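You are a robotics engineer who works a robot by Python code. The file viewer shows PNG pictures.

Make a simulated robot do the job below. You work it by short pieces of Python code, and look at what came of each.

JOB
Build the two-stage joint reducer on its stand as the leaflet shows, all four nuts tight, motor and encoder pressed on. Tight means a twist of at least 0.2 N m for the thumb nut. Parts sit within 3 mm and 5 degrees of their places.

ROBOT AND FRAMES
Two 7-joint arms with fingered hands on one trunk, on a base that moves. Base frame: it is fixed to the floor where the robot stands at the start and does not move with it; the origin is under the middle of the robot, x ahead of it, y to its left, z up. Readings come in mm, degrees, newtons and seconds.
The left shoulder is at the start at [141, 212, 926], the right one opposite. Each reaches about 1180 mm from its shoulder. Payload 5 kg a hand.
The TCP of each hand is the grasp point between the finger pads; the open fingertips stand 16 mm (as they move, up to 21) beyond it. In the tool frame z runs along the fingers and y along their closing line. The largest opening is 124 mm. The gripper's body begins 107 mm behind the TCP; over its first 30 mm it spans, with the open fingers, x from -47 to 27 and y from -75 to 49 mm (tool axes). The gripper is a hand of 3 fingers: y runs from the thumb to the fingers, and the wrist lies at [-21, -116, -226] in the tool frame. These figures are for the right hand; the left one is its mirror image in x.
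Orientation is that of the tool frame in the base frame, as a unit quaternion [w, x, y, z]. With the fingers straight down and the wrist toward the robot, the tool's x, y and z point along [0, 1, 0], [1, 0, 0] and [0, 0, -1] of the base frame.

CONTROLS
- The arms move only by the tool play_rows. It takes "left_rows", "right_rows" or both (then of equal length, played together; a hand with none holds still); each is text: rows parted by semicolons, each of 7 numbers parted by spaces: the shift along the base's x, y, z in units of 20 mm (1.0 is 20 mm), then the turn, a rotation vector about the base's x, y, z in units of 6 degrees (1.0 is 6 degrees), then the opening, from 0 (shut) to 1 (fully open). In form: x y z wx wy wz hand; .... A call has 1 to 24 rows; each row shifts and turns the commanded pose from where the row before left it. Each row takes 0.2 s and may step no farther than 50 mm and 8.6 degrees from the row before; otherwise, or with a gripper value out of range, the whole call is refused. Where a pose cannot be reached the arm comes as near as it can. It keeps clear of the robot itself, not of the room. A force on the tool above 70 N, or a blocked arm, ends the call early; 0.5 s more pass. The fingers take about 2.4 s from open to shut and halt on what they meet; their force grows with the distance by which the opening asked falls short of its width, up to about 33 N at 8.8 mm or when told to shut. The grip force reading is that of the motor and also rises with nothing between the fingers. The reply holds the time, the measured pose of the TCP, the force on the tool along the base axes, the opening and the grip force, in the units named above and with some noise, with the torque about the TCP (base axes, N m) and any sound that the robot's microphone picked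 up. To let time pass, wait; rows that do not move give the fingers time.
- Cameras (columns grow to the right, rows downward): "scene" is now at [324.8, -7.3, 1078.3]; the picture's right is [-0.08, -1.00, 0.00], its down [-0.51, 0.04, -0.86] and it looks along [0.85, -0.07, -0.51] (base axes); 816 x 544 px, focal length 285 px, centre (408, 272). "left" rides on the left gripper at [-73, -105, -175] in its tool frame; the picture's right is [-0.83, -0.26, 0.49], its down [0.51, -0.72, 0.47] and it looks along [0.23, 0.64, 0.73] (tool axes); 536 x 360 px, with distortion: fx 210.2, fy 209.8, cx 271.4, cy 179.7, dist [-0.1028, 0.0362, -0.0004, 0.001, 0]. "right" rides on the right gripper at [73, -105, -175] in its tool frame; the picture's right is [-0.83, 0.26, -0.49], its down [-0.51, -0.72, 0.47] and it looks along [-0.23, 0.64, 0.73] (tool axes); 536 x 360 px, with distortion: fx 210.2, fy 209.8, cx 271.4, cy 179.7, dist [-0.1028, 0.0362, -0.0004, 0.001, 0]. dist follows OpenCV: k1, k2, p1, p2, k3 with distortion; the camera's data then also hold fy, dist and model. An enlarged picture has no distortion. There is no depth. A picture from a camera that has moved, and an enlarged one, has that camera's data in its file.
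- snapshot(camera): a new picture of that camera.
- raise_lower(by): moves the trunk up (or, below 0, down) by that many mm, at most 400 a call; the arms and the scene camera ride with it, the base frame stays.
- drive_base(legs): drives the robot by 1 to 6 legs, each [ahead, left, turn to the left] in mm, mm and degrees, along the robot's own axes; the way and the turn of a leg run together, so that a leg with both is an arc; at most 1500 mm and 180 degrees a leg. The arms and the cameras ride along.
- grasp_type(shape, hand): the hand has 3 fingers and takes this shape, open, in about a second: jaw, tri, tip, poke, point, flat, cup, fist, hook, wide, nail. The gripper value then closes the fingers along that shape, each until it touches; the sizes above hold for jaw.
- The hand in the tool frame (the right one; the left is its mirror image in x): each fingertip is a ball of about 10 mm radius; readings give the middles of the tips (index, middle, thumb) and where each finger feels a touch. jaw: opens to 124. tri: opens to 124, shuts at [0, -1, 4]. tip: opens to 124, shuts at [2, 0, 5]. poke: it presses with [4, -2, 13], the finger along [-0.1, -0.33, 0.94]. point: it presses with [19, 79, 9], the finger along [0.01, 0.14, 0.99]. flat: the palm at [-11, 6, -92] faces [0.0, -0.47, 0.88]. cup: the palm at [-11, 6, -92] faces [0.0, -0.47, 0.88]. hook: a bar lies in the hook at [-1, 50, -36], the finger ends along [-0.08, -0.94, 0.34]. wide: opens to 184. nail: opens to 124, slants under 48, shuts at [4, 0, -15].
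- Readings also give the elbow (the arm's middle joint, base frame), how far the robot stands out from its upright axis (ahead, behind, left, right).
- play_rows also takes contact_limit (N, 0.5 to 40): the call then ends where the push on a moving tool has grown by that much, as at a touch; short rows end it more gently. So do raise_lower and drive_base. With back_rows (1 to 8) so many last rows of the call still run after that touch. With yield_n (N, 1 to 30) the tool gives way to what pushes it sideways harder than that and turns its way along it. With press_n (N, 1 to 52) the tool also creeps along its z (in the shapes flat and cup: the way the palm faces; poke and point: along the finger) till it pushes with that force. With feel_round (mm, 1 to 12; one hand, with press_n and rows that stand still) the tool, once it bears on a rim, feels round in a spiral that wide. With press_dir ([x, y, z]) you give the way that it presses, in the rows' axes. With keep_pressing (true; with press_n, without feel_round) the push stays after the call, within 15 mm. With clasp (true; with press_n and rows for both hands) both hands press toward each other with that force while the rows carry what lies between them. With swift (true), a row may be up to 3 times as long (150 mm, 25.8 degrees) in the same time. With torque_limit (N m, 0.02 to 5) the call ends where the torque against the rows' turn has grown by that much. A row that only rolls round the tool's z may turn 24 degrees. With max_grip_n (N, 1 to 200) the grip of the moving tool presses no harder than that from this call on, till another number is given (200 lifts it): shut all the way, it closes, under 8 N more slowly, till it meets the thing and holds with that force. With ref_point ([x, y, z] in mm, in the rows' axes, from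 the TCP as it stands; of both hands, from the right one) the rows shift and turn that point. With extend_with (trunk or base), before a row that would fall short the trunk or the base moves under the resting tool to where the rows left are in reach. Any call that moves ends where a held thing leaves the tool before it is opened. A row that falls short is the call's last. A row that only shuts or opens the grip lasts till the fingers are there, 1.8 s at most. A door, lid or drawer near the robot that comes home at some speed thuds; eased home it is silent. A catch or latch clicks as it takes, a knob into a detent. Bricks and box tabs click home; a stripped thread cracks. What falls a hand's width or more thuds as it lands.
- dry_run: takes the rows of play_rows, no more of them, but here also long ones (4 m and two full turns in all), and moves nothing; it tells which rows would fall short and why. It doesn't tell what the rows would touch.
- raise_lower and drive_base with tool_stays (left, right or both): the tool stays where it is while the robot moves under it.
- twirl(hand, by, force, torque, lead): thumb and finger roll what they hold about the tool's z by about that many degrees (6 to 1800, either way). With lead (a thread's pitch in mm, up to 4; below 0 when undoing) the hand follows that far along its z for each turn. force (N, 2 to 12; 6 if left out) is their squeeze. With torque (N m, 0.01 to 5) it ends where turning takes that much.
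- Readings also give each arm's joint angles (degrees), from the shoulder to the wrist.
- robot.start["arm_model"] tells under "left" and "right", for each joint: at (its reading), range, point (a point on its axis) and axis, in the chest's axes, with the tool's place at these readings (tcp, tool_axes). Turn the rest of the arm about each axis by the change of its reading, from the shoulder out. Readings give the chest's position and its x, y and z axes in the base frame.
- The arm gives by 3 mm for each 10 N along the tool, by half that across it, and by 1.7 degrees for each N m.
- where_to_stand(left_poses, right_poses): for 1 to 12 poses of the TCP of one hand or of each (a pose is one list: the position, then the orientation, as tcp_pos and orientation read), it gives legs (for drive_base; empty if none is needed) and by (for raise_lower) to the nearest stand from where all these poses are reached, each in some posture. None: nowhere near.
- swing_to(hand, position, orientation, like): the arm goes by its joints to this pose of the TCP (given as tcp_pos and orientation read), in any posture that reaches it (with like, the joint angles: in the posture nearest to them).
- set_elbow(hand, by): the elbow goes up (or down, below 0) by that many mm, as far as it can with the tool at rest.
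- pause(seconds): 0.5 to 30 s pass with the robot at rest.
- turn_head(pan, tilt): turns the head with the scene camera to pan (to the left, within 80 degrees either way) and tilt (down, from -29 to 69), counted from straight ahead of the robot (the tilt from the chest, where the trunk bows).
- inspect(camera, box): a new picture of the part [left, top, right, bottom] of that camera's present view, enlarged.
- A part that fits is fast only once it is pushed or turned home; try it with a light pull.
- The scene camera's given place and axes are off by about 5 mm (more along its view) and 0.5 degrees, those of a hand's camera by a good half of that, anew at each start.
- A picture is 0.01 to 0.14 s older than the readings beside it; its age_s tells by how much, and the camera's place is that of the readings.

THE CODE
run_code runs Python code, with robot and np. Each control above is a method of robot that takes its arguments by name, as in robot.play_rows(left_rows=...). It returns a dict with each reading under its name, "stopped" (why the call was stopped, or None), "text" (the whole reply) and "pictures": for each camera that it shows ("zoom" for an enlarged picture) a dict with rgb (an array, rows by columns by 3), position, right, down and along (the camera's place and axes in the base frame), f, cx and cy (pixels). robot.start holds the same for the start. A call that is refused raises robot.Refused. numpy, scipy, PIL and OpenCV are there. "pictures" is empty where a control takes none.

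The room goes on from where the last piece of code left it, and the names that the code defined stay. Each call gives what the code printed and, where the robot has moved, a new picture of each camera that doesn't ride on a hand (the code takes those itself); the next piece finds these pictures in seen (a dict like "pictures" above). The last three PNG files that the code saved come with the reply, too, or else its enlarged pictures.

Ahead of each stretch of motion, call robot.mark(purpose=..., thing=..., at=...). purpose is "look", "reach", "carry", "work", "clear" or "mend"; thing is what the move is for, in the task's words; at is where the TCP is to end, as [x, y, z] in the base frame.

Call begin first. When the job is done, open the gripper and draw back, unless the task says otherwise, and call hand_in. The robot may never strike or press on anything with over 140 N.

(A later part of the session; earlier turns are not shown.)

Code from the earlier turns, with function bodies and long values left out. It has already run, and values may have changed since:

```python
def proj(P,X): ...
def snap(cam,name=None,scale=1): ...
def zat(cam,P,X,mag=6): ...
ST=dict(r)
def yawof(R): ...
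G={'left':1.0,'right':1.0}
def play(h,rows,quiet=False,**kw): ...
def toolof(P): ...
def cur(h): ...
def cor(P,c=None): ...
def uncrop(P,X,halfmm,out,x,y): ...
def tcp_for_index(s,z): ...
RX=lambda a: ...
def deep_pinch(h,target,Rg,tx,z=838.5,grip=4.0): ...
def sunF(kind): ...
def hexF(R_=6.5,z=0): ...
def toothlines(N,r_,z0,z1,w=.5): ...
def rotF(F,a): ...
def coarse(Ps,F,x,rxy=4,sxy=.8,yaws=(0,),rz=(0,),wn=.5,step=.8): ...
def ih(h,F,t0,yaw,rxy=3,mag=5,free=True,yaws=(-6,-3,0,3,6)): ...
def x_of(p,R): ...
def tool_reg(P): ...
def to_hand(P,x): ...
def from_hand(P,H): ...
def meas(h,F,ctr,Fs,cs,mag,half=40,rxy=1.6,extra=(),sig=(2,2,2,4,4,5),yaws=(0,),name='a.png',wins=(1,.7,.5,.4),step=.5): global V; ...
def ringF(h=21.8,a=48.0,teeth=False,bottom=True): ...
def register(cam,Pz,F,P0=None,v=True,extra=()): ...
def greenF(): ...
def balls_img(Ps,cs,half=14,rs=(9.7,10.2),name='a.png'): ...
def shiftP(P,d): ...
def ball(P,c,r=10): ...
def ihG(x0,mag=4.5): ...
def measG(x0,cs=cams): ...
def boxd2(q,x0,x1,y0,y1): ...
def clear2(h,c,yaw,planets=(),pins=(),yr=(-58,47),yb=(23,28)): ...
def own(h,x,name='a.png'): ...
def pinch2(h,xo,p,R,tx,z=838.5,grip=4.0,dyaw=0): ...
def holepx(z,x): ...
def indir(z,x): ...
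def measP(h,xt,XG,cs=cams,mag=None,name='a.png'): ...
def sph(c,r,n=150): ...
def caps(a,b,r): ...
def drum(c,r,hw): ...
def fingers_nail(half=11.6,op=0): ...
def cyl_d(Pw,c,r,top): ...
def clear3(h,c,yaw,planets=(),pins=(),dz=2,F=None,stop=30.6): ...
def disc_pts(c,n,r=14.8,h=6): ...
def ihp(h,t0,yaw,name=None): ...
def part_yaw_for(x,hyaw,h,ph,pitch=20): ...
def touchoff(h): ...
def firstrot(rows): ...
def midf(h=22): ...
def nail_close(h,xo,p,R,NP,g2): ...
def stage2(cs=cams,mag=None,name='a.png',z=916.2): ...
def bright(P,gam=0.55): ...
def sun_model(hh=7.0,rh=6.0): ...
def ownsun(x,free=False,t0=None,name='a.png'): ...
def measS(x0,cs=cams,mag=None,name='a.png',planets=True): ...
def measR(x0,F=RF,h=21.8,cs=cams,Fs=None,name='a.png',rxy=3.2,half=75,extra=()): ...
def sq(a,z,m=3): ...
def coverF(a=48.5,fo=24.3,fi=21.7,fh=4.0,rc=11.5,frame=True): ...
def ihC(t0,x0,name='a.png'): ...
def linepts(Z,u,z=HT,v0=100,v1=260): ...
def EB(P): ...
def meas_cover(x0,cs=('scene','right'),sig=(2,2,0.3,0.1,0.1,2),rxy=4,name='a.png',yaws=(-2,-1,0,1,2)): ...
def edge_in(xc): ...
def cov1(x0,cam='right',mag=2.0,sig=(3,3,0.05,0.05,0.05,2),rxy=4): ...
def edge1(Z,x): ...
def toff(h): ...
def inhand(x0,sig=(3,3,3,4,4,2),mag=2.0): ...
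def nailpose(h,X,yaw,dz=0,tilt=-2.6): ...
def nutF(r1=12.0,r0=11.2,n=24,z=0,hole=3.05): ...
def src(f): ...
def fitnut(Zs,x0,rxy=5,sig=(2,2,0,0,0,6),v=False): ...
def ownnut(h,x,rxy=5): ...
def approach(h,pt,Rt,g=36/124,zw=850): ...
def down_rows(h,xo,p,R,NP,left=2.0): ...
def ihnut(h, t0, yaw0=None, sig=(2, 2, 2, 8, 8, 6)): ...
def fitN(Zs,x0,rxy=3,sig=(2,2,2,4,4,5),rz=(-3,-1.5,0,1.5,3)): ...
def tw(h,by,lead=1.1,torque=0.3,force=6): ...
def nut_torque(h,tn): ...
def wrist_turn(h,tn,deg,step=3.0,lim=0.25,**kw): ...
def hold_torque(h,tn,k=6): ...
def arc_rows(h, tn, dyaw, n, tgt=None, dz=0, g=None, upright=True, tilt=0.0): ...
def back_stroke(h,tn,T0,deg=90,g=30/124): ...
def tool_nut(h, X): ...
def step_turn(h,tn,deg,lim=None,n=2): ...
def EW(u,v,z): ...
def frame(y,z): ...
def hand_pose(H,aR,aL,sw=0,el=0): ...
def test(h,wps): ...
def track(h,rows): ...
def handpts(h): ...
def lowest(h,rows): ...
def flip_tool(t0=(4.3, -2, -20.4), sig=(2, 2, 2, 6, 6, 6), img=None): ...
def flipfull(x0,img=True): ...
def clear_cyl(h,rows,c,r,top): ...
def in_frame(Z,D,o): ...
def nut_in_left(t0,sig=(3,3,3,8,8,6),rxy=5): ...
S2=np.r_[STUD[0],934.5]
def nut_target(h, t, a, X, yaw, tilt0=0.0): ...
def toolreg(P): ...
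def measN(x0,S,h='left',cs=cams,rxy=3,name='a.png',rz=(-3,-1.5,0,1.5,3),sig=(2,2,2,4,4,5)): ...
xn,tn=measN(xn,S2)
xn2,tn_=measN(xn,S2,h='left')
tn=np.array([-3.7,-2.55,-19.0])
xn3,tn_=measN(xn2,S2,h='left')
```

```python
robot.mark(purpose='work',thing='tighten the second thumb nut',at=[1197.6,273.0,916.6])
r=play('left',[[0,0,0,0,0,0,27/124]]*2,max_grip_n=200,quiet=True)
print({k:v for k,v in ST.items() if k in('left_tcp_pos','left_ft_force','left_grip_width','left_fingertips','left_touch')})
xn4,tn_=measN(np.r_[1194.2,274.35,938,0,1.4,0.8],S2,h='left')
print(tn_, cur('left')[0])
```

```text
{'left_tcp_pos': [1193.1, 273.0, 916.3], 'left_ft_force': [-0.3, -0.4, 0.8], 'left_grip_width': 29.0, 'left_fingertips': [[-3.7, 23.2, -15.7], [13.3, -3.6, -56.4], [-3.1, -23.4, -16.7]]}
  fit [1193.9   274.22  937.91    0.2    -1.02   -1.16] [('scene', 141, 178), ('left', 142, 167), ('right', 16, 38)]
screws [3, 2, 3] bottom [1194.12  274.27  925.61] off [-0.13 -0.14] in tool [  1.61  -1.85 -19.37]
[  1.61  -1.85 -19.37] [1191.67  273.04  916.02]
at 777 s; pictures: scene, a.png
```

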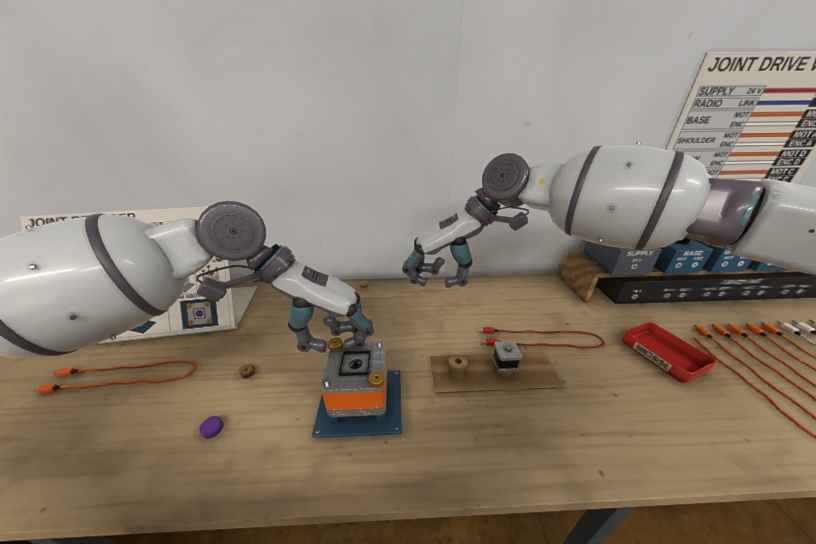

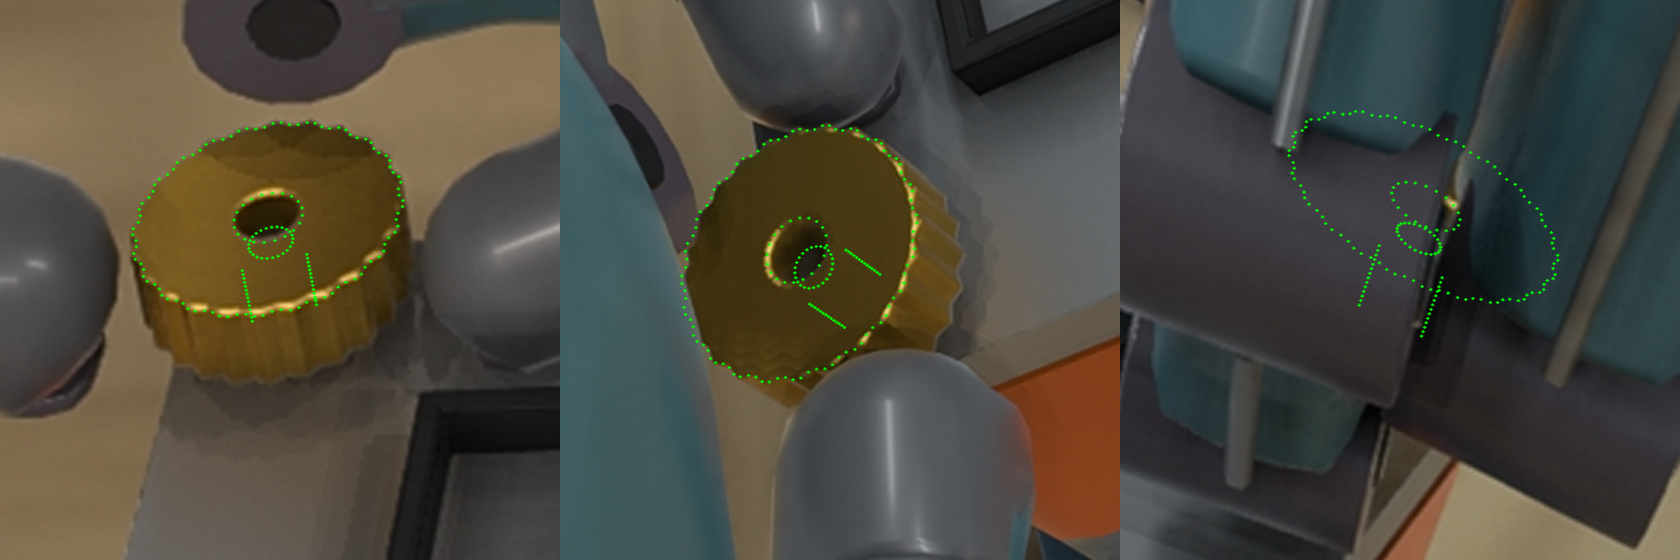

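```python
tn=tn_.copy()
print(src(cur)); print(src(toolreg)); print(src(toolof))
a=arc_rows('left',tn,25,4,tgt=[-4.3,-2.3,-18.9],g=27/124)
r=play('left',a,quiet=True)
xn4,tn_=measN(np.r_[1194.2,274.35,938,0,0,-1.1],S2,h='left')
print(tn_, cur('left')[0], ST['left_tcp_pos'], ST['left_fingertips'])
```

```text
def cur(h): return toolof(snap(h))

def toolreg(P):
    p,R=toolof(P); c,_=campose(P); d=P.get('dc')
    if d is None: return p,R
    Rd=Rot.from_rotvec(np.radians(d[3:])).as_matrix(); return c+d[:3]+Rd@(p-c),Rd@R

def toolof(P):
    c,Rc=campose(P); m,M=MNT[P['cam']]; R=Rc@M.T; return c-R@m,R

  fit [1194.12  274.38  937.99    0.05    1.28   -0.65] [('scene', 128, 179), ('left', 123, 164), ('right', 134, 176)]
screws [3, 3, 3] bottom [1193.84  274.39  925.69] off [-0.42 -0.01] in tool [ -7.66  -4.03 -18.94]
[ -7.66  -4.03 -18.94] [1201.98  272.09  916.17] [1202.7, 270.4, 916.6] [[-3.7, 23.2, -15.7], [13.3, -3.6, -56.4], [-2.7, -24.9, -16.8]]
at 781 s; pictures: scene, a.png
```

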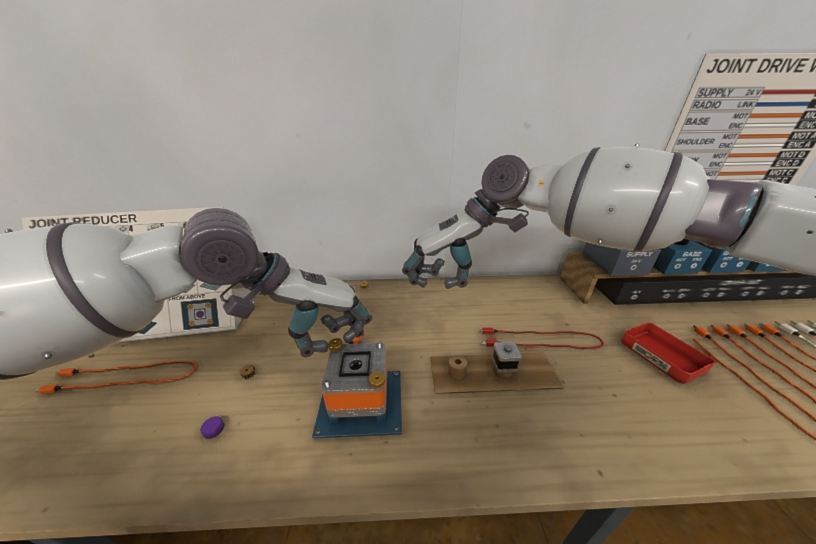

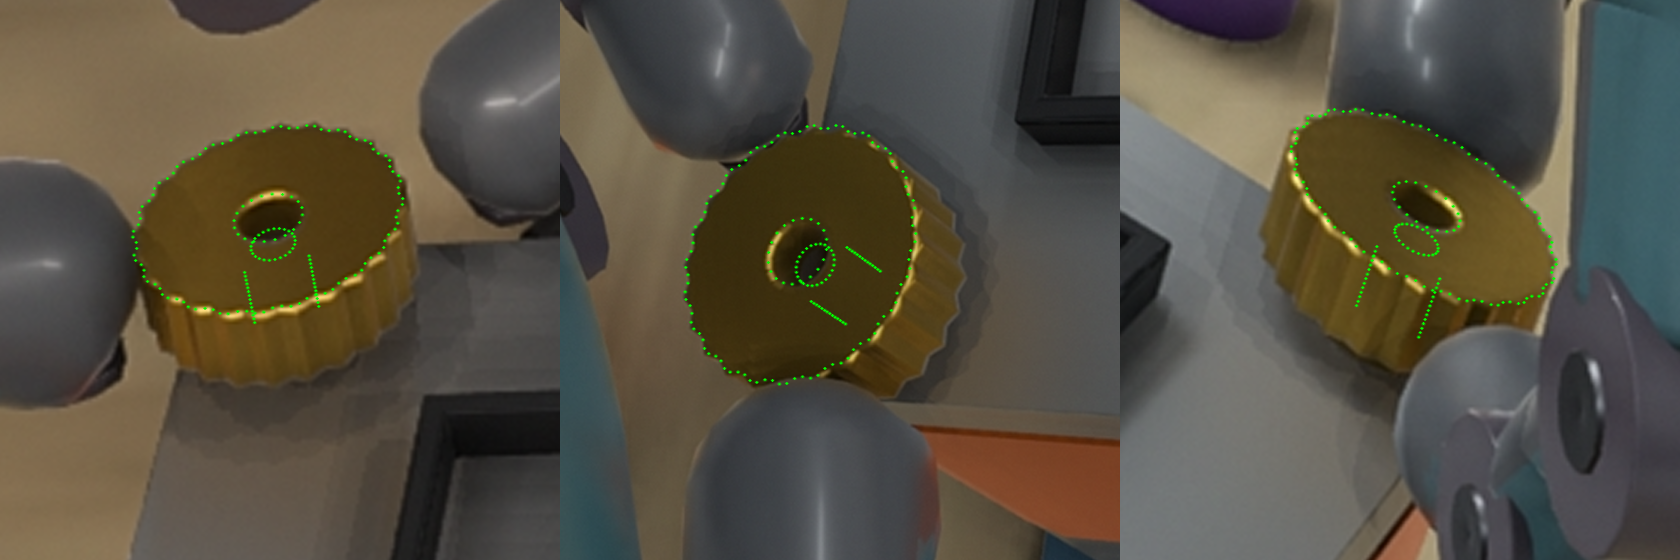

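```python
tn=tn_.copy()
a=arc_rows('left',tn,-4,2,tgt=[-6.2,-2.9,-18.9],g=27/124)
r=play('left',a,quiet=True)
xn4,tn_=measN(np.r_[1194.2,274.35,938,0,0,-1.1],S2,h='left')
print(tn_, cur('left')[0], ST['left_tcp_pos'], ST['left_fingertips'])
```

```text
fit [1194.11  274.41  938.07    0.04    1.29   -1.31] [('scene', 149, 181), ('left', 154, 175), ('right', 117, 153)]
screws [3, 3, 3] bottom [1193.83  274.42  925.77] off [-0.43  0.01] in tool [ -6.73  -2.96 -18.54]
[ -6.73  -2.96 -18.54] [1200.56  271.4   917.8 ] [1203.3, 272.0, 917.3] [[-3.8, 24.3, -15.5], [13.3, -3.6, -56.4], [-2.7, -24.9, -16.8]]
at 782 s; pictures: scene, a.png
```

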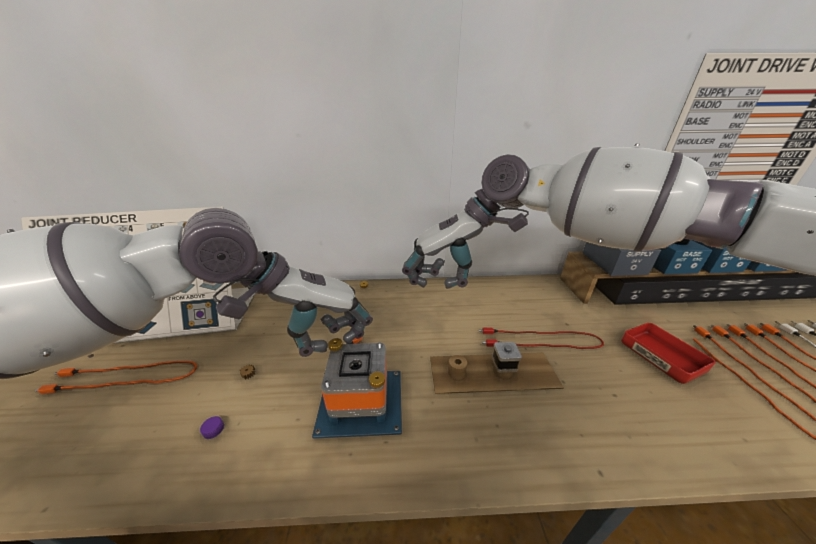

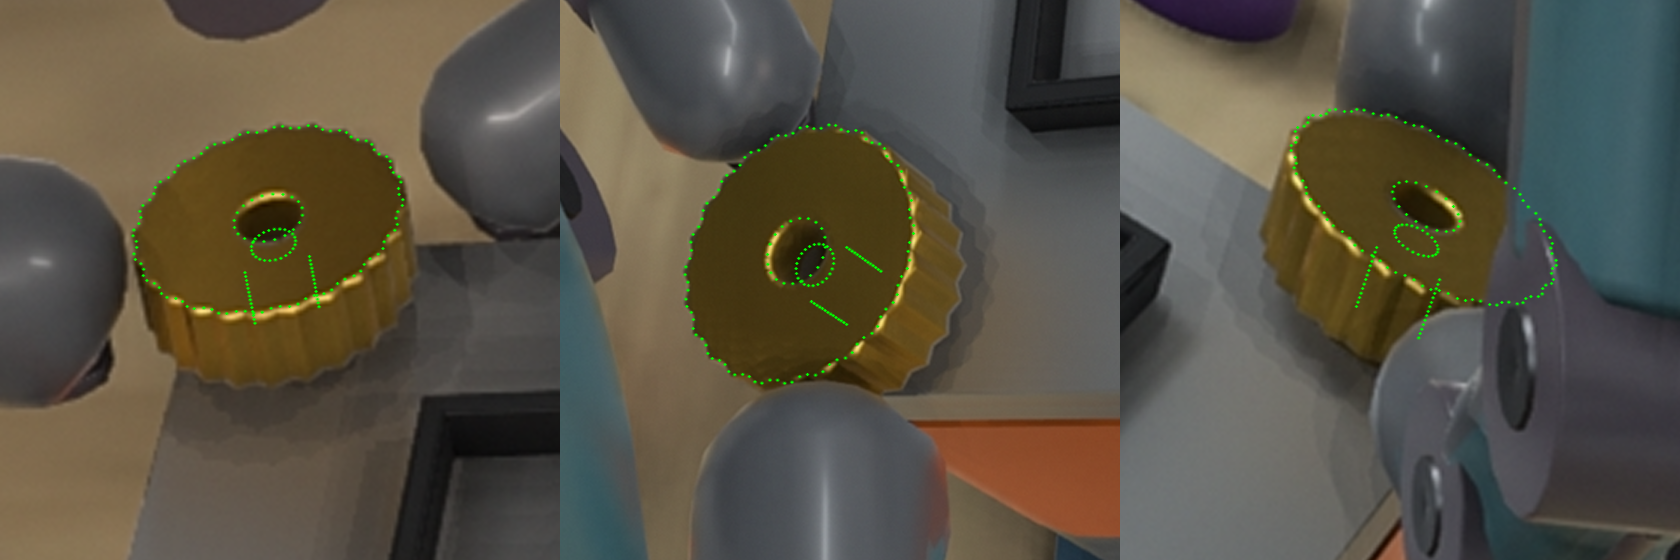

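```python
p,R=cur('left')
d=R@(tn_-np.array([-4.8,-2.5,-18.9]))
r=play('left',[[*(d/40),0,0,0,G['left']]]*2,quiet=True)
xn4,tn_=measN(np.r_[1194.2,274.35,938,0,0,-1.1],S2,h='left')
print(tn_)
if abs(tn_[0]+4.6)<1.2:
    r=play('left',[[0,0,0,0,0,0,0]]*3,max_grip_n=31,quiet=True)
    print({k:v for k,v in ST.items() if k.startswith('left_')}); print(nut_torque('left',tn_))
    xn4,tn_=measN(np.r_[1194.2,274.35,938,0,0,-1.1],S2,h='left')
```

```text
fit [1194.17  274.38  938.      0.06    1.27   -1.07] [('scene', 141, 180), ('left', 152, 176), ('right', 98, 138)]
screws [3, 3, 3] bottom [1193.9   274.39  925.7 ] off [-0.36 -0.01] in tool [ -5.49  -2.24 -19.08]
[ -5.49  -2.24 -19.08]
{'left_tcp_pos': [1199.9, 271.3, 914.9], 'left_orientation': [0.001, 0.999, 0.036, 0.001], 'left_ft_force': [-1.8, -1.0, 0.3], 'left_mean force': [0.16, -1.09, 3.18], 'left_ft_torque': [-0.02, -0.03, 0.02], 'left_grip_width': 13.0, 'left_finger_force': 31.0, 'left_shape': 'nail', 'left_fingertips': [[-6.4, 13.2, -15.3], [12.8, -4.5, -60.2], [-2.4, -17.8, -17.2]], 'left_touch': [[-6.0, 10.0, -15.1], None, [-2.9, -14.3, -16.5]], 'left_joint angles': [112.6, 55.6, -76.6, 119.5, 88.7, -59.8, -3.4], 'left_elbow': [1124.0, 819.9, 1091.7]}
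0.014117501806285945
  fit [1194.27  274.29  937.92    0.1     1.3     1.75] [('scene', 106, 133), ('left', 106, 124), ('right', 65, 99)]
screws [3, 3, 3] bottom [1193.99  274.31  925.63] off [-0.26 -0.09] in tool [ -4.78  -3.04 -18.63]
at 790 s; pictures: scene, a.png
```

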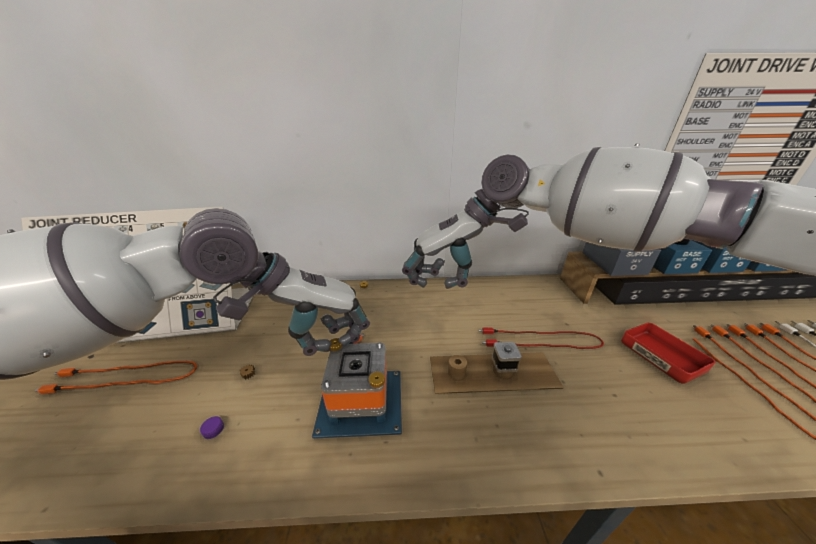

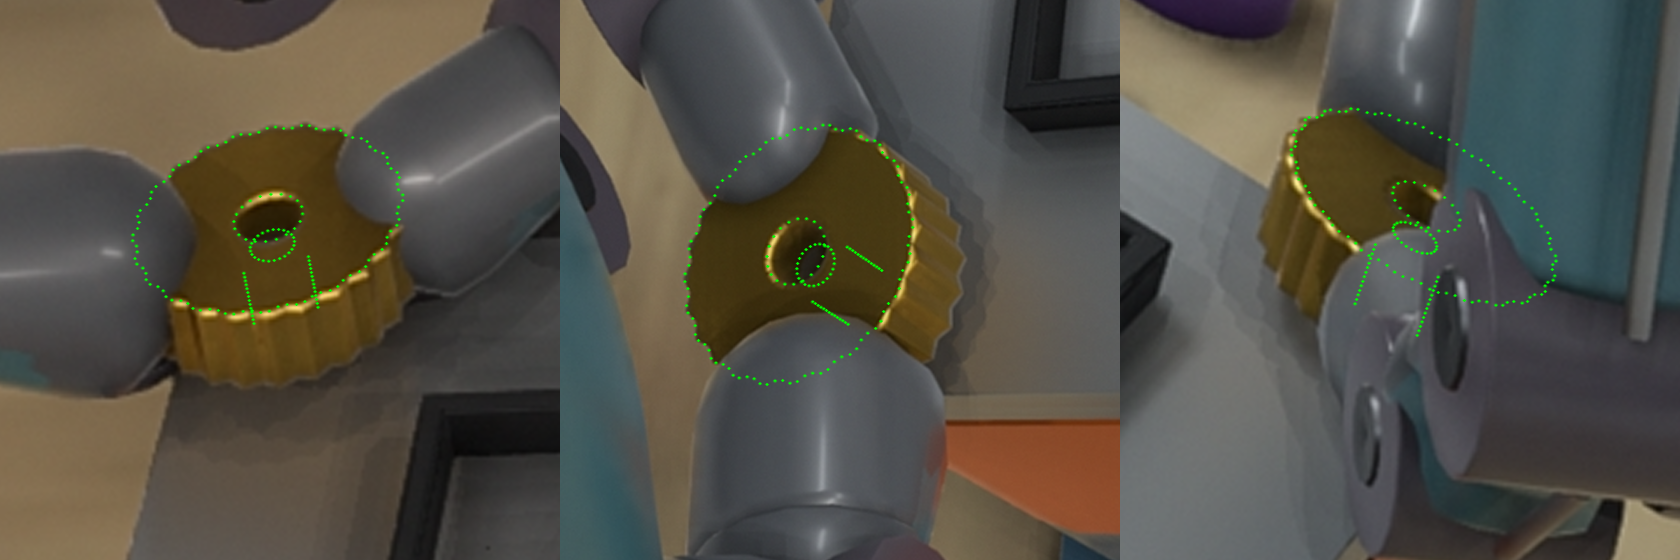

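```python
tn=np.array([-4.8,-2.8,-18.7])
for i in range(7):
    r=step_turn('left',tn,4)
    p,R=cur('left'); print('   ',ST.get('left_touch'), 'nut in tool (raw)',R.T@(np.array([1194.2,274.35,938])-p))
    F=np.array(ST['left_mean force'])
    if nut_torque('left',tn)>=0.27 or np.linalg.norm(F[:2])>6 or r['stopped'] or ST['left_grip_width']<11: break
```

```text
yaw -90.1 F [3.32, -2.23, 0.58] T [0.0, 0.07, 0.02] Tz nut 0.019 w 9.8 gf 31.3 [-5.7, 11.6, -15.5] [-1.4, -17.0, -17.7] None
    [[-5.5, 9.9, -15.5], None, [-3.4, -12.7, -17.8]] nut in tool (raw) [ -4.72  -4.68 -22.19]
at 791 s; pictures: scene
```

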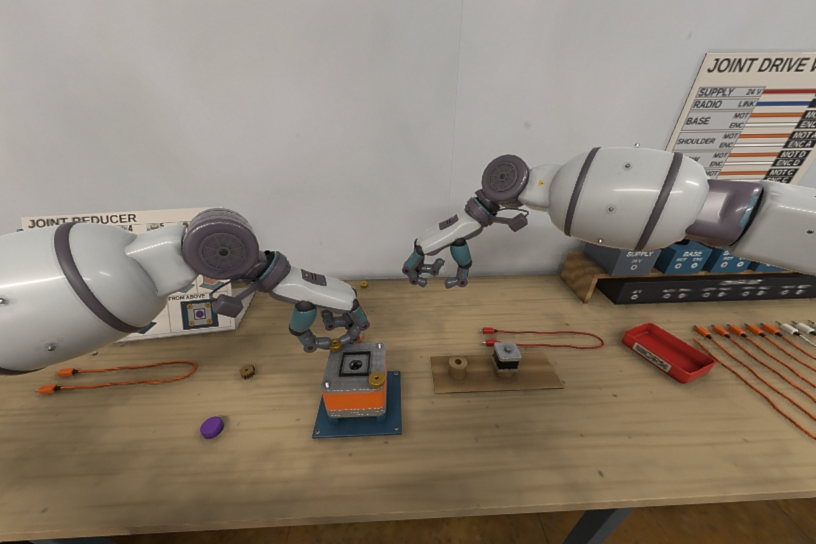

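```python
xn4,tn_=measN(np.r_[1194.2,274.35,938,0,0,-1.1],S2,h='left')
print({k:v for k,v in ST.items() if k.startswith('left_')})
P=snap('scene'); z=zat('scene',P,np.array([1194.2,274.35,938]),6)
from PIL import Image
Image.fromarray(z['rgb']).save('b.png')
```

```text
fit [1194.27  274.45  937.86    0.24    1.3     3.44] [('scene', 105, 137), ('left', 102, 121), ('right', 62, 95)]
screws [3, 3, 3] bottom [1193.99  274.51  925.57] off [-0.26  0.1 ] in tool [ -6.34  -3.76 -19.23]
{'left_tcp_pos': [1201.6, 271.4, 917.3], 'left_orientation': [0.002, 1.0, 0.0, 0.003], 'left_ft_force': [3.8, -2.7, -0.2], 'left_mean force': [3.32, -2.23, 0.58], 'left_ft_torque': [0.0, 0.07, 0.02], 'left_grip_width': 9.8, 'left_finger_force': 31.3, 'left_shape': 'nail', 'left_fingertips': [[-5.7, 11.6, -15.5], [13.7, -3.7, -70.5], [-1.4, -17.0, -17.7]], 'left_touch': [[-5.5, 9.9, -15.5], None, [-3.4, -12.7, -17.8]], 'left_joint angles': [112.2, 55.1, -76.0, 118.2, 91.8, -60.2, -9.3], 'left_elbow': [1127.0, 820.1, 1088.0]}
at 791 s; pictures: a.png, b.png
```

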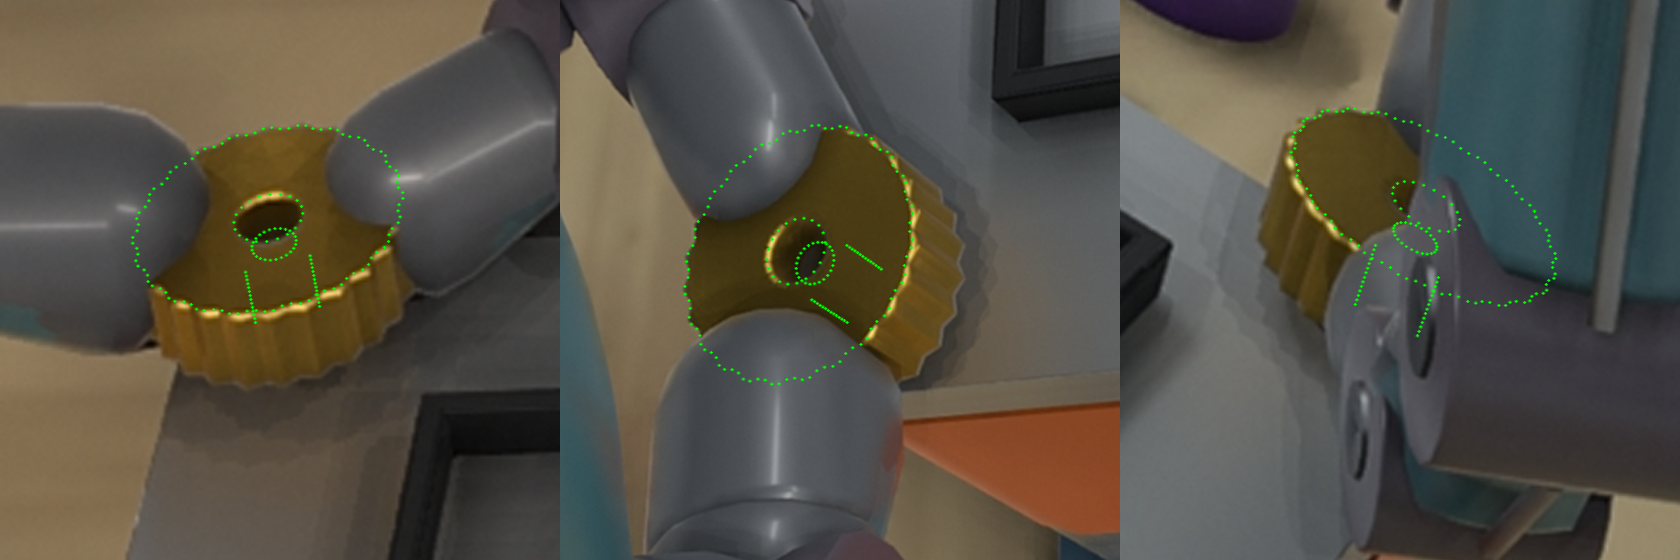

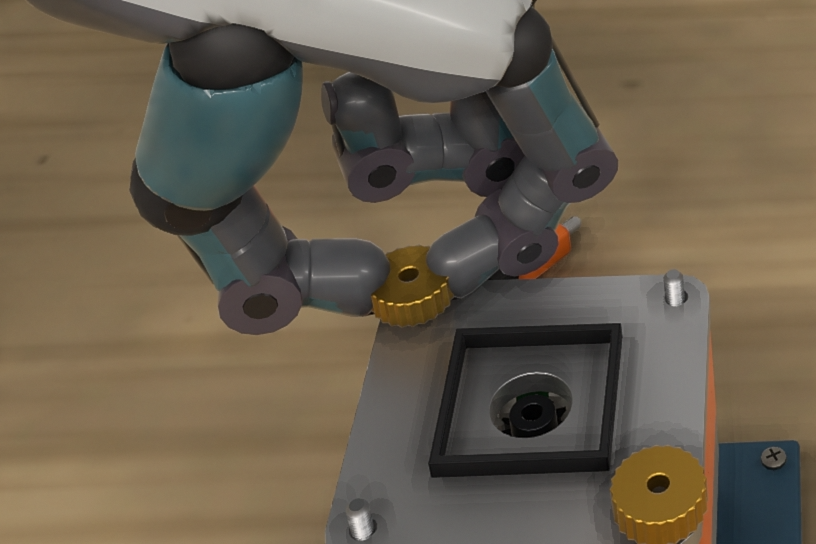

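```python
def step2(h,tn,deg,shift=(0,0,0),n=2):
    p,R=cur(h)
    a=arc_rows(h,tn,-deg,n,g=G[h],upright=False); a[:,:3]+=R@np.array(shift,float)/20/n
    a=np.vstack([a,[[0,0,0,0,0,0,G[h]]]*2])
    r=play(h,a,quiet=True); p,R=cur(h); F=R.T@np.array(ST[h+'_mean force'])
    print('yaw',round(yawof(R),1),'Ftool',F,'T',ST[h+'_ft_torque'],'Tz nut',round(nut_torque(h,tn),3),'w',ST[h+'_grip_width'],ST[h+'_fingertips'][0],ST[h+'_fingertips'][2],ST.get(h+'_touch'),r['stopped'])
    return r,F
tn=np.array([-5.0,-2.8,-18.7])
r,F=step2('left',tn,4,shift=(-1.0,-0.5,0.0))
if np.linalg.norm(F[:2])<6 and ST['left_grip_width']>8:
    r,F=step2('left',tn,4)
```

```text
yaw -93.8 Ftool [5.98 3.54 0.22] T [0.01, 0.14, 0.09] Tz nut 0.089 w 9.3 [-5.8, 13.0, -15.0] [-1.8, -17.1, -17.3] [[-5.9, 9.8, -15.4], None, [-2.7, -13.5, -17.5]] None
at 792 s; pictures: scene
```

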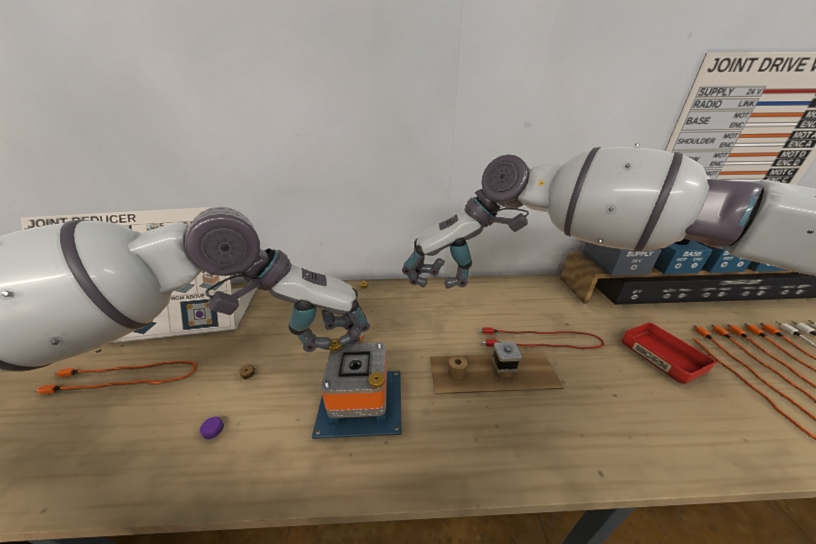

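```python
for i in range(7):
    r,F=step2('left',tn,4,shift=(0.22*F[0],0.15*F[1],0))
    if nut_torque('left',tn)>=0.27 or np.linalg.norm(F[:2])>8 or r['stopped'] or ST['left_grip_width']<7: break
```

```text
yaw -97.9 Ftool [ 8.52  2.13 -1.18] T [0.12, 0.21, 0.03] Tz nut 0.043 w 7.1 [-6.3, 11.2, -14.6] [0.5, -15.9, -18.1] [[-7.1, 8.1, -13.7], None, [-3.6, -12.0, -15.2]] None
at 793 s; pictures: scene
```

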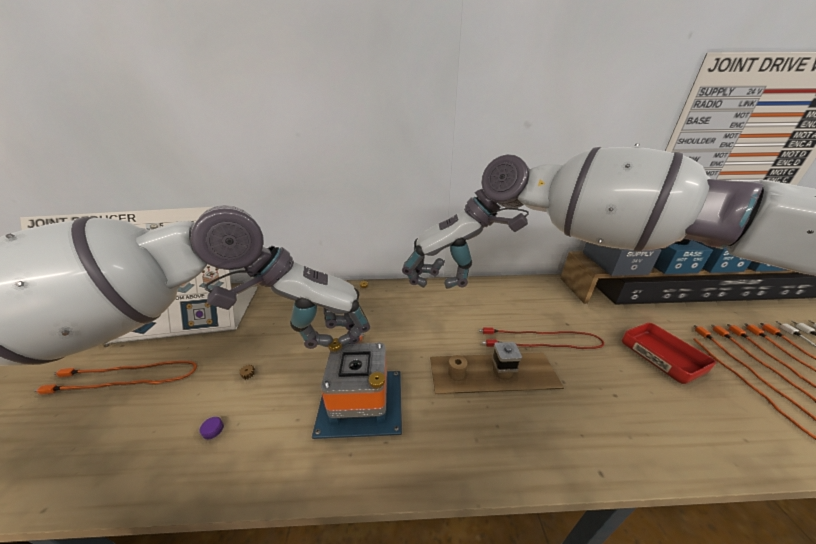

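```python
robot.mark(purpose='mend',thing='grip the second thumb nut anew',at=[1199.5,272.0,917.6])
r=play('left',[[0,0,0,0,0,0,27/124]]*2,max_grip_n=200,quiet=True)
xn4,tn_=measN(np.r_[1194.2,274.35,938,0,0,-1.1],S2,h='left')
print(tn_, ST['left_fingertips'])
```

```text
fit [1194.2   274.21  937.42   -0.4    -1.03    4.61] [('scene', 135, 181), ('left', 152, 179), ('right', 45, 75)]
screws [3, 3, 3] bottom [1194.42  274.12  925.12] off [ 0.16 -0.28] in tool [ -9.94  -4.55 -17.79]
[ -9.94  -4.55 -17.79] [[-4.5, 23.0, -15.5], [13.4, -4.0, -58.0], [-3.2, -24.5, -16.7]]
at 800 s; pictures: scene, a.png
```

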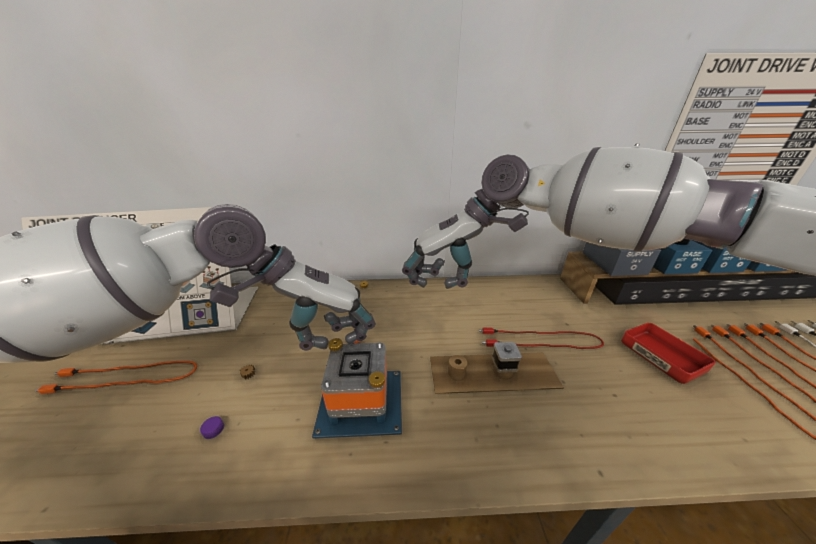

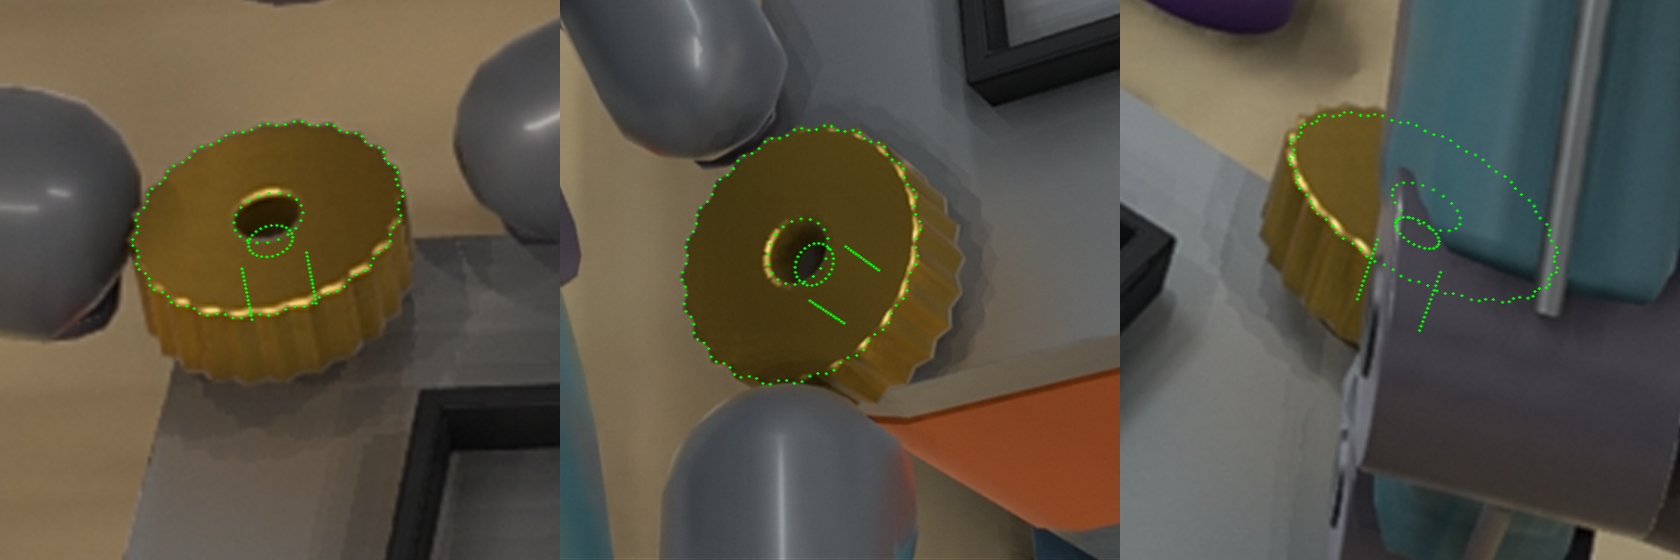

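```python
import os,glob
fs=sorted(glob.glob('pics/*_zoom.png'),key=lambda s:int(os.path.basename(s).split('_')[0]))
fs=[f for f in fs if int(os.path.basename(f).split('_')[0])>=3660]
ims=[(f,np.array(Image.open(f).convert('RGB'))) for f in fs]
ref=ims[-3][1] if ims[-3][1].shape[1]==816 else None
sc=[(f,im) for f,im in ims if im.shape[1]==816]
print([os.path.basename(f) for f,_ in sc])
# keep those with the nut at the centre
keep=[(f,im) for f,im in sc if (lambda c: c[0]>c[2]*2.5 and c[0]>60)(im[285:295,400:416].reshape(-1,3).mean(0))]
print([os.path.basename(f) for f,_ in keep])
import cv2
tiles=[cv2.resize(im[232:332,353:463],None,fx=4,fy=4,interpolation=cv2.INTER_CUBIC) for f,im in keep]
while len(tiles)%4: tiles.append(np.zeros_like(tiles[0]))
Image.fromarray(np.vstack([np.hstack(tiles[i:i+4]) for i in range(0,len(tiles),4)])).save('a.png')
```

```text
['3660_zoom.png', '3661_zoom.png', '3662_zoom.png', '3663_zoom.png', '3676_zoom.png', '3706_zoom.png', '3707_zoom.png', '3708_zoom.png', '3709_zoom.png', '3710_zoom.png', '3723_zoom.png', '3748_zoom.png', '3749_zoom.png', '3750_zoom.png', '3751_zoom.png', '3752_zoom.png', '3765_zoom.png', '3770_zoom.png', '3771_zoom.png', '3772_zoom.png', '3773_zoom.png', '3774_zoom.png', '3787_zoom.png', '3795_zoom.png', '3796_zoom.png', '3797_zoom.png', '3798_zoom.png', '3799_zoom.png', '3812_zoom.png', '3820_zoom.png', '3821_zoom.png', '3822_zoom.png', '3823_zoom.png', '3824_zoom.png', '3837_zoom.png', '3845_zoom.png', '3846_zoom.png', '3847_zoom.png', '3848_zoom.png', '3849_zoom.png', '3862_zoom.png', '3868_zoom.png', '3869_zoom.png', '3870_zoom.png', '3871_zoom.png', '3872_zoom.png', '3885_zoom.png', '3897_zoom.png', '3898_zoom.png', '3899_zoom.png', '3900_zoom.png', '3901_zoom.png', '3914_zoom.png', '3918_zoom.png', '3934_zoom.png',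 '3935_zoom.png', '3936_zoom.png', '3937_zoom.png', '3938_zoom.png', '3951_zoom.png']
['3676_zoom.png', '3723_zoom.png', '3765_zoom.png', '3787_zoom.png', '3812_zoom.png', '3837_zoom.png', '3862_zoom.png', '3885_zoom.png', '3914_zoom.png', '3918_zoom.png', '3951_zoom.png']
at 800 s; pictures: a.png
```

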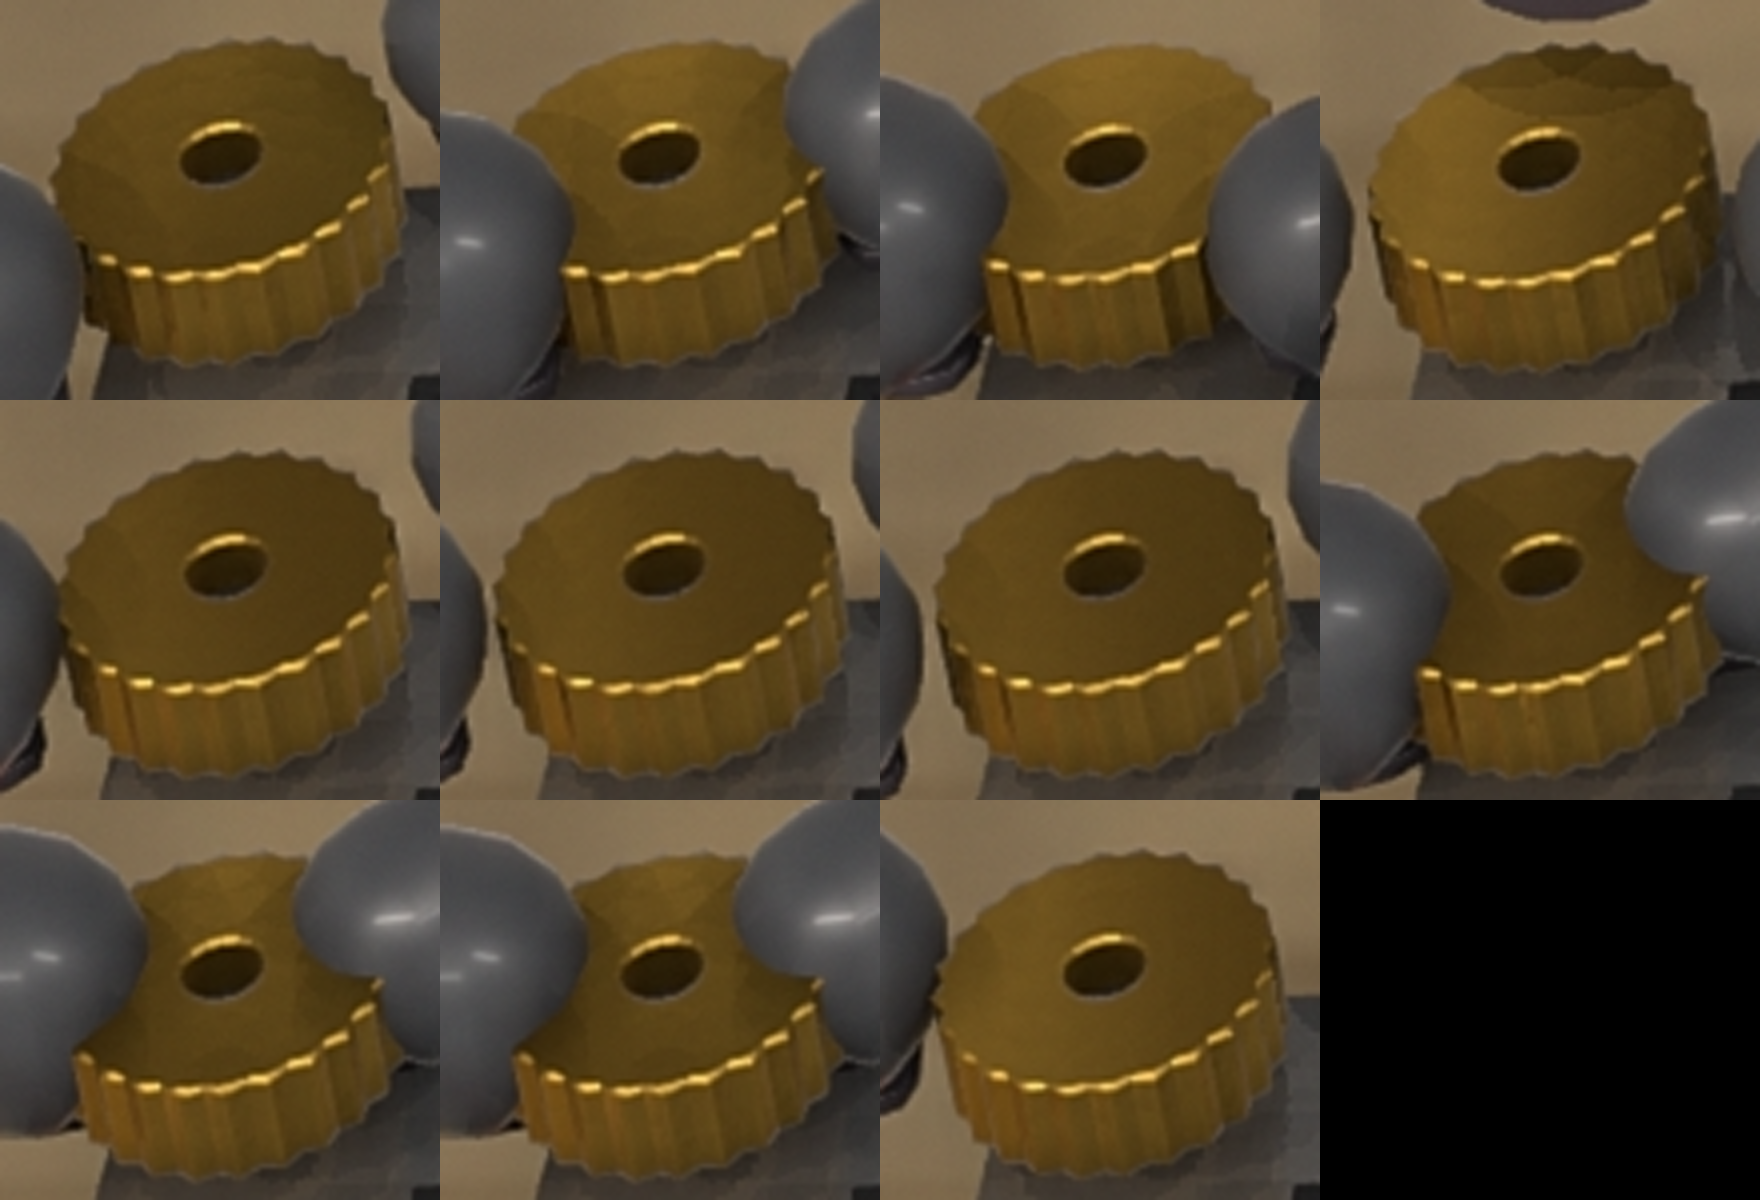

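```python
KNOWN=('time_s','left_','right_','trunk travel','robot x','stands out','chest ','head pan','stopped','text','pictures','left joints allow','right joints allow')
def upd(r):
    global ST
    if 'left_tcp_pos' in r: ST=dict(r)
    for k,v in r.items():
        if not k.startswith(KNOWN): print('   >>',k,':',v)
    return r
from scipy.ndimage import map_coordinates, label
def kphase(rgb,Z,X,span=50):
    g=rgb.astype(float); c=np.array(proj(Z,np.array([X]))).reshape(-1)[:2]
    # hole centre
    x0,y0=int(c[0]),int(c[1]); sub=g[y0-16:y0+17,x0-18:x0+19,0]
    m=sub<(sub.min()+np.median(sub))/2; lb,n=label(m); k=np.argmax([(lb==i).sum() for i in range(1,n+1)])+1
    yy,xx=np.nonzero(lb==k); sh=np.array([xx.mean()+x0-18,yy.mean()+y0-16])-c
    d=cor(Z)['position']-X; a0=np.arctan2(d[1],d[0]); a=a0+np.radians(np.linspace(-span,span,400))
    best=[]
    for dz in (0.0,-0.4,-0.8):
        pts=X+np.c_[11.9*np.cos(a),11.9*np.sin(a),np.full_like(a,dz)]
        uv=np.array(proj(Z,pts))+sh*[1,0.5]
        best.append(map_coordinates(g[:,:,0],[uv[:,1],uv[:,0]],order=1))
    s=np.mean(best,0); w=np.hanning(len(a)); s=s-np.polyval(np.polyfit(a-a0,s,4),a-a0)
    h=(s*w*np.exp(1j*24*a)).sum()/w.sum()
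    return np.degrees(np.angle(h))/24, abs(h), sh
P=snap('scene'); X2=np.array([1194.2,274.35,938]); Z=zat('scene',P,X2,6)
for f,im in keep: print(f,np.round(kphase(im,Z,X2)[0],2),np.round(kphase(im,Z,X2)[1],1),kphase(im,Z,X2)[2])
print(kphase(Z['rgb'],Z,X2))
```

```text
pics/3676_zoom.png 4.0 5.9 [11.79  2.08]
pics/3723_zoom.png 3.09 6.5 [11.52  2.2 ]
pics/3765_zoom.png 5.02 9.6 [-14.89   8.25]
pics/3787_zoom.png 0.15 1.4 [11.4   3.61]
pics/3812_zoom.png -6.29 5.6 [12.5   5.45]
pics/3837_zoom.png -6.01 4.4 [12.09  5.24]
pics/3862_zoom.png -6.15 4.9 [12.13  5.33]
pics/3885_zoom.png -3.12 4.0 [11.92  5.38]
pics/3914_zoom.png -2.18 3.7 [12.02  5.54]
pics/3918_zoom.png -2.2 3.8 [12.13  5.57]
pics/3951_zoom.png -0.41 3.3 [12.11  5.27]
(np.float64(-0.38862917958285426), np.float64(3.4002788707188505), array([12.06,  5.29]))
at 802 s; pictures: 3956_zoom.png
```

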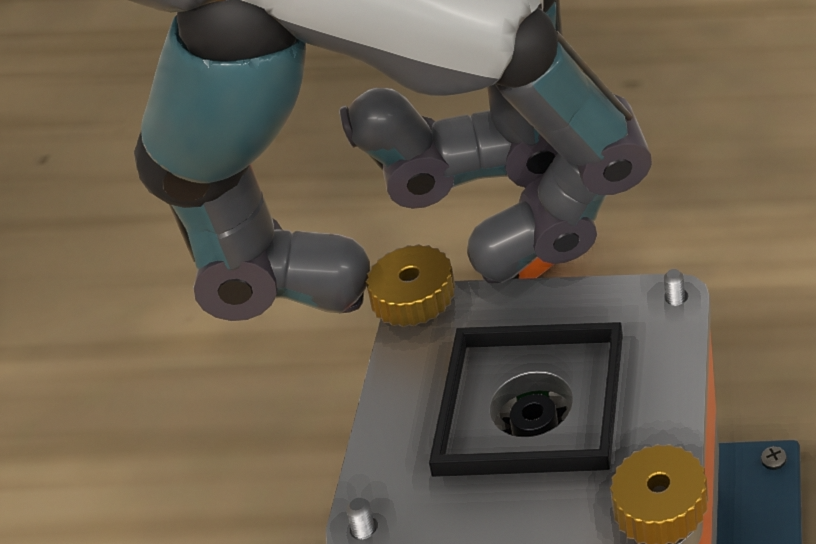

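```python
def kphase(rgb,Z,X,span=50,v=False):
    Zc=cor(Z); g=rgb.astype(float); c=np.array(proj(Zc,np.array([X]))).reshape(-1)[:2]
    x0,y0=int(c[0]),int(c[1]); sub=g[y0-12:y0+13,x0-16:x0+17,0]
    m=sub<(sub.min()*0.55+np.median(sub)*0.45); lb,n=label(m); k=np.argmax([(lb==i).sum() for i in range(1,n+1)])+1
    yy,xx=np.nonzero(lb==k); sh=np.array([xx.mean()+x0-16,yy.mean()+y0-12])-c
    d=Zc['position']-X; a0=np.arctan2(d[1],d[0]); a=a0+np.radians(np.linspace(-span,span,400)); out=[]
    for dy in np.arange(-4,3.1,0.5):
        pts=X+np.c_[11.9*np.cos(a),11.9*np.sin(a),np.zeros_like(a)]
        uv=np.array(proj(Zc,pts))+sh+[0,dy]
        out.append(map_coordinates(g[:,:,1],[uv[:,1],uv[:,0]],order=1))
    out=np.array(out); j=int(np.argmax(out.mean(1))); s=out[max(0,j-2):j+3].mean(0)
    w=np.hanning(len(a)); s=s-np.polyval(np.polyfit(a-a0,s,4),a-a0)
    h=(s*w*np.exp(1j*24*a)).sum()/w.sum()
    return round(float(np.degrees(np.angle(h))/24),2), round(float(abs(h)),1), np.round(sh,1).tolist(), j
for f,im in keep: print(f,kphase(im,Z,X2))
def kp(X):
    P=snap('scene'); Z=zat('scene',P,X,6); return kphase(Z['rgb'],Z,X)
print(kp(X2)); print('nut1',kp(np.array([1092.7,231.7,938])))
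```

```text
pics/3676_zoom.png (-0.79, 5.0, [-1.6, -1.1], 7)
pics/3723_zoom.png (-0.44, 10.3, [-2.2, -0.9], 8)
pics/3765_zoom.png (2.88, 6.0, [-0.4, -0.4], 7)
pics/3787_zoom.png (-2.3, 9.8, [-2.2, 0.4], 8)
pics/3812_zoom.png (-2.03, 4.7, [-0.6, 2.4], 7)
pics/3837_zoom.png (-2.67, 4.6, [-0.9, 2.1], 7)
pics/3862_zoom.png (-2.31, 5.2, [-0.7, 2.2], 7)
pics/3885_zoom.png (0.65, 6.1, [-1.4, 2.2], 7)
pics/3914_zoom.png (2.78, 8.0, [-1.4, 2.4], 8)
pics/3918_zoom.png (2.79, 8.1, [-1.4, 2.4], 8)
pics/3951_zoom.png (2.78, 5.8, [-0.7, 2.1], 7)
(2.65, 5.6, [-0.7, 2.1], 7)
nut1 (-2.21, 6.5, [-0.4, 2.3], 7)
at 805 s; pictures: 3958_zoom.png, 3960_zoom.png
```

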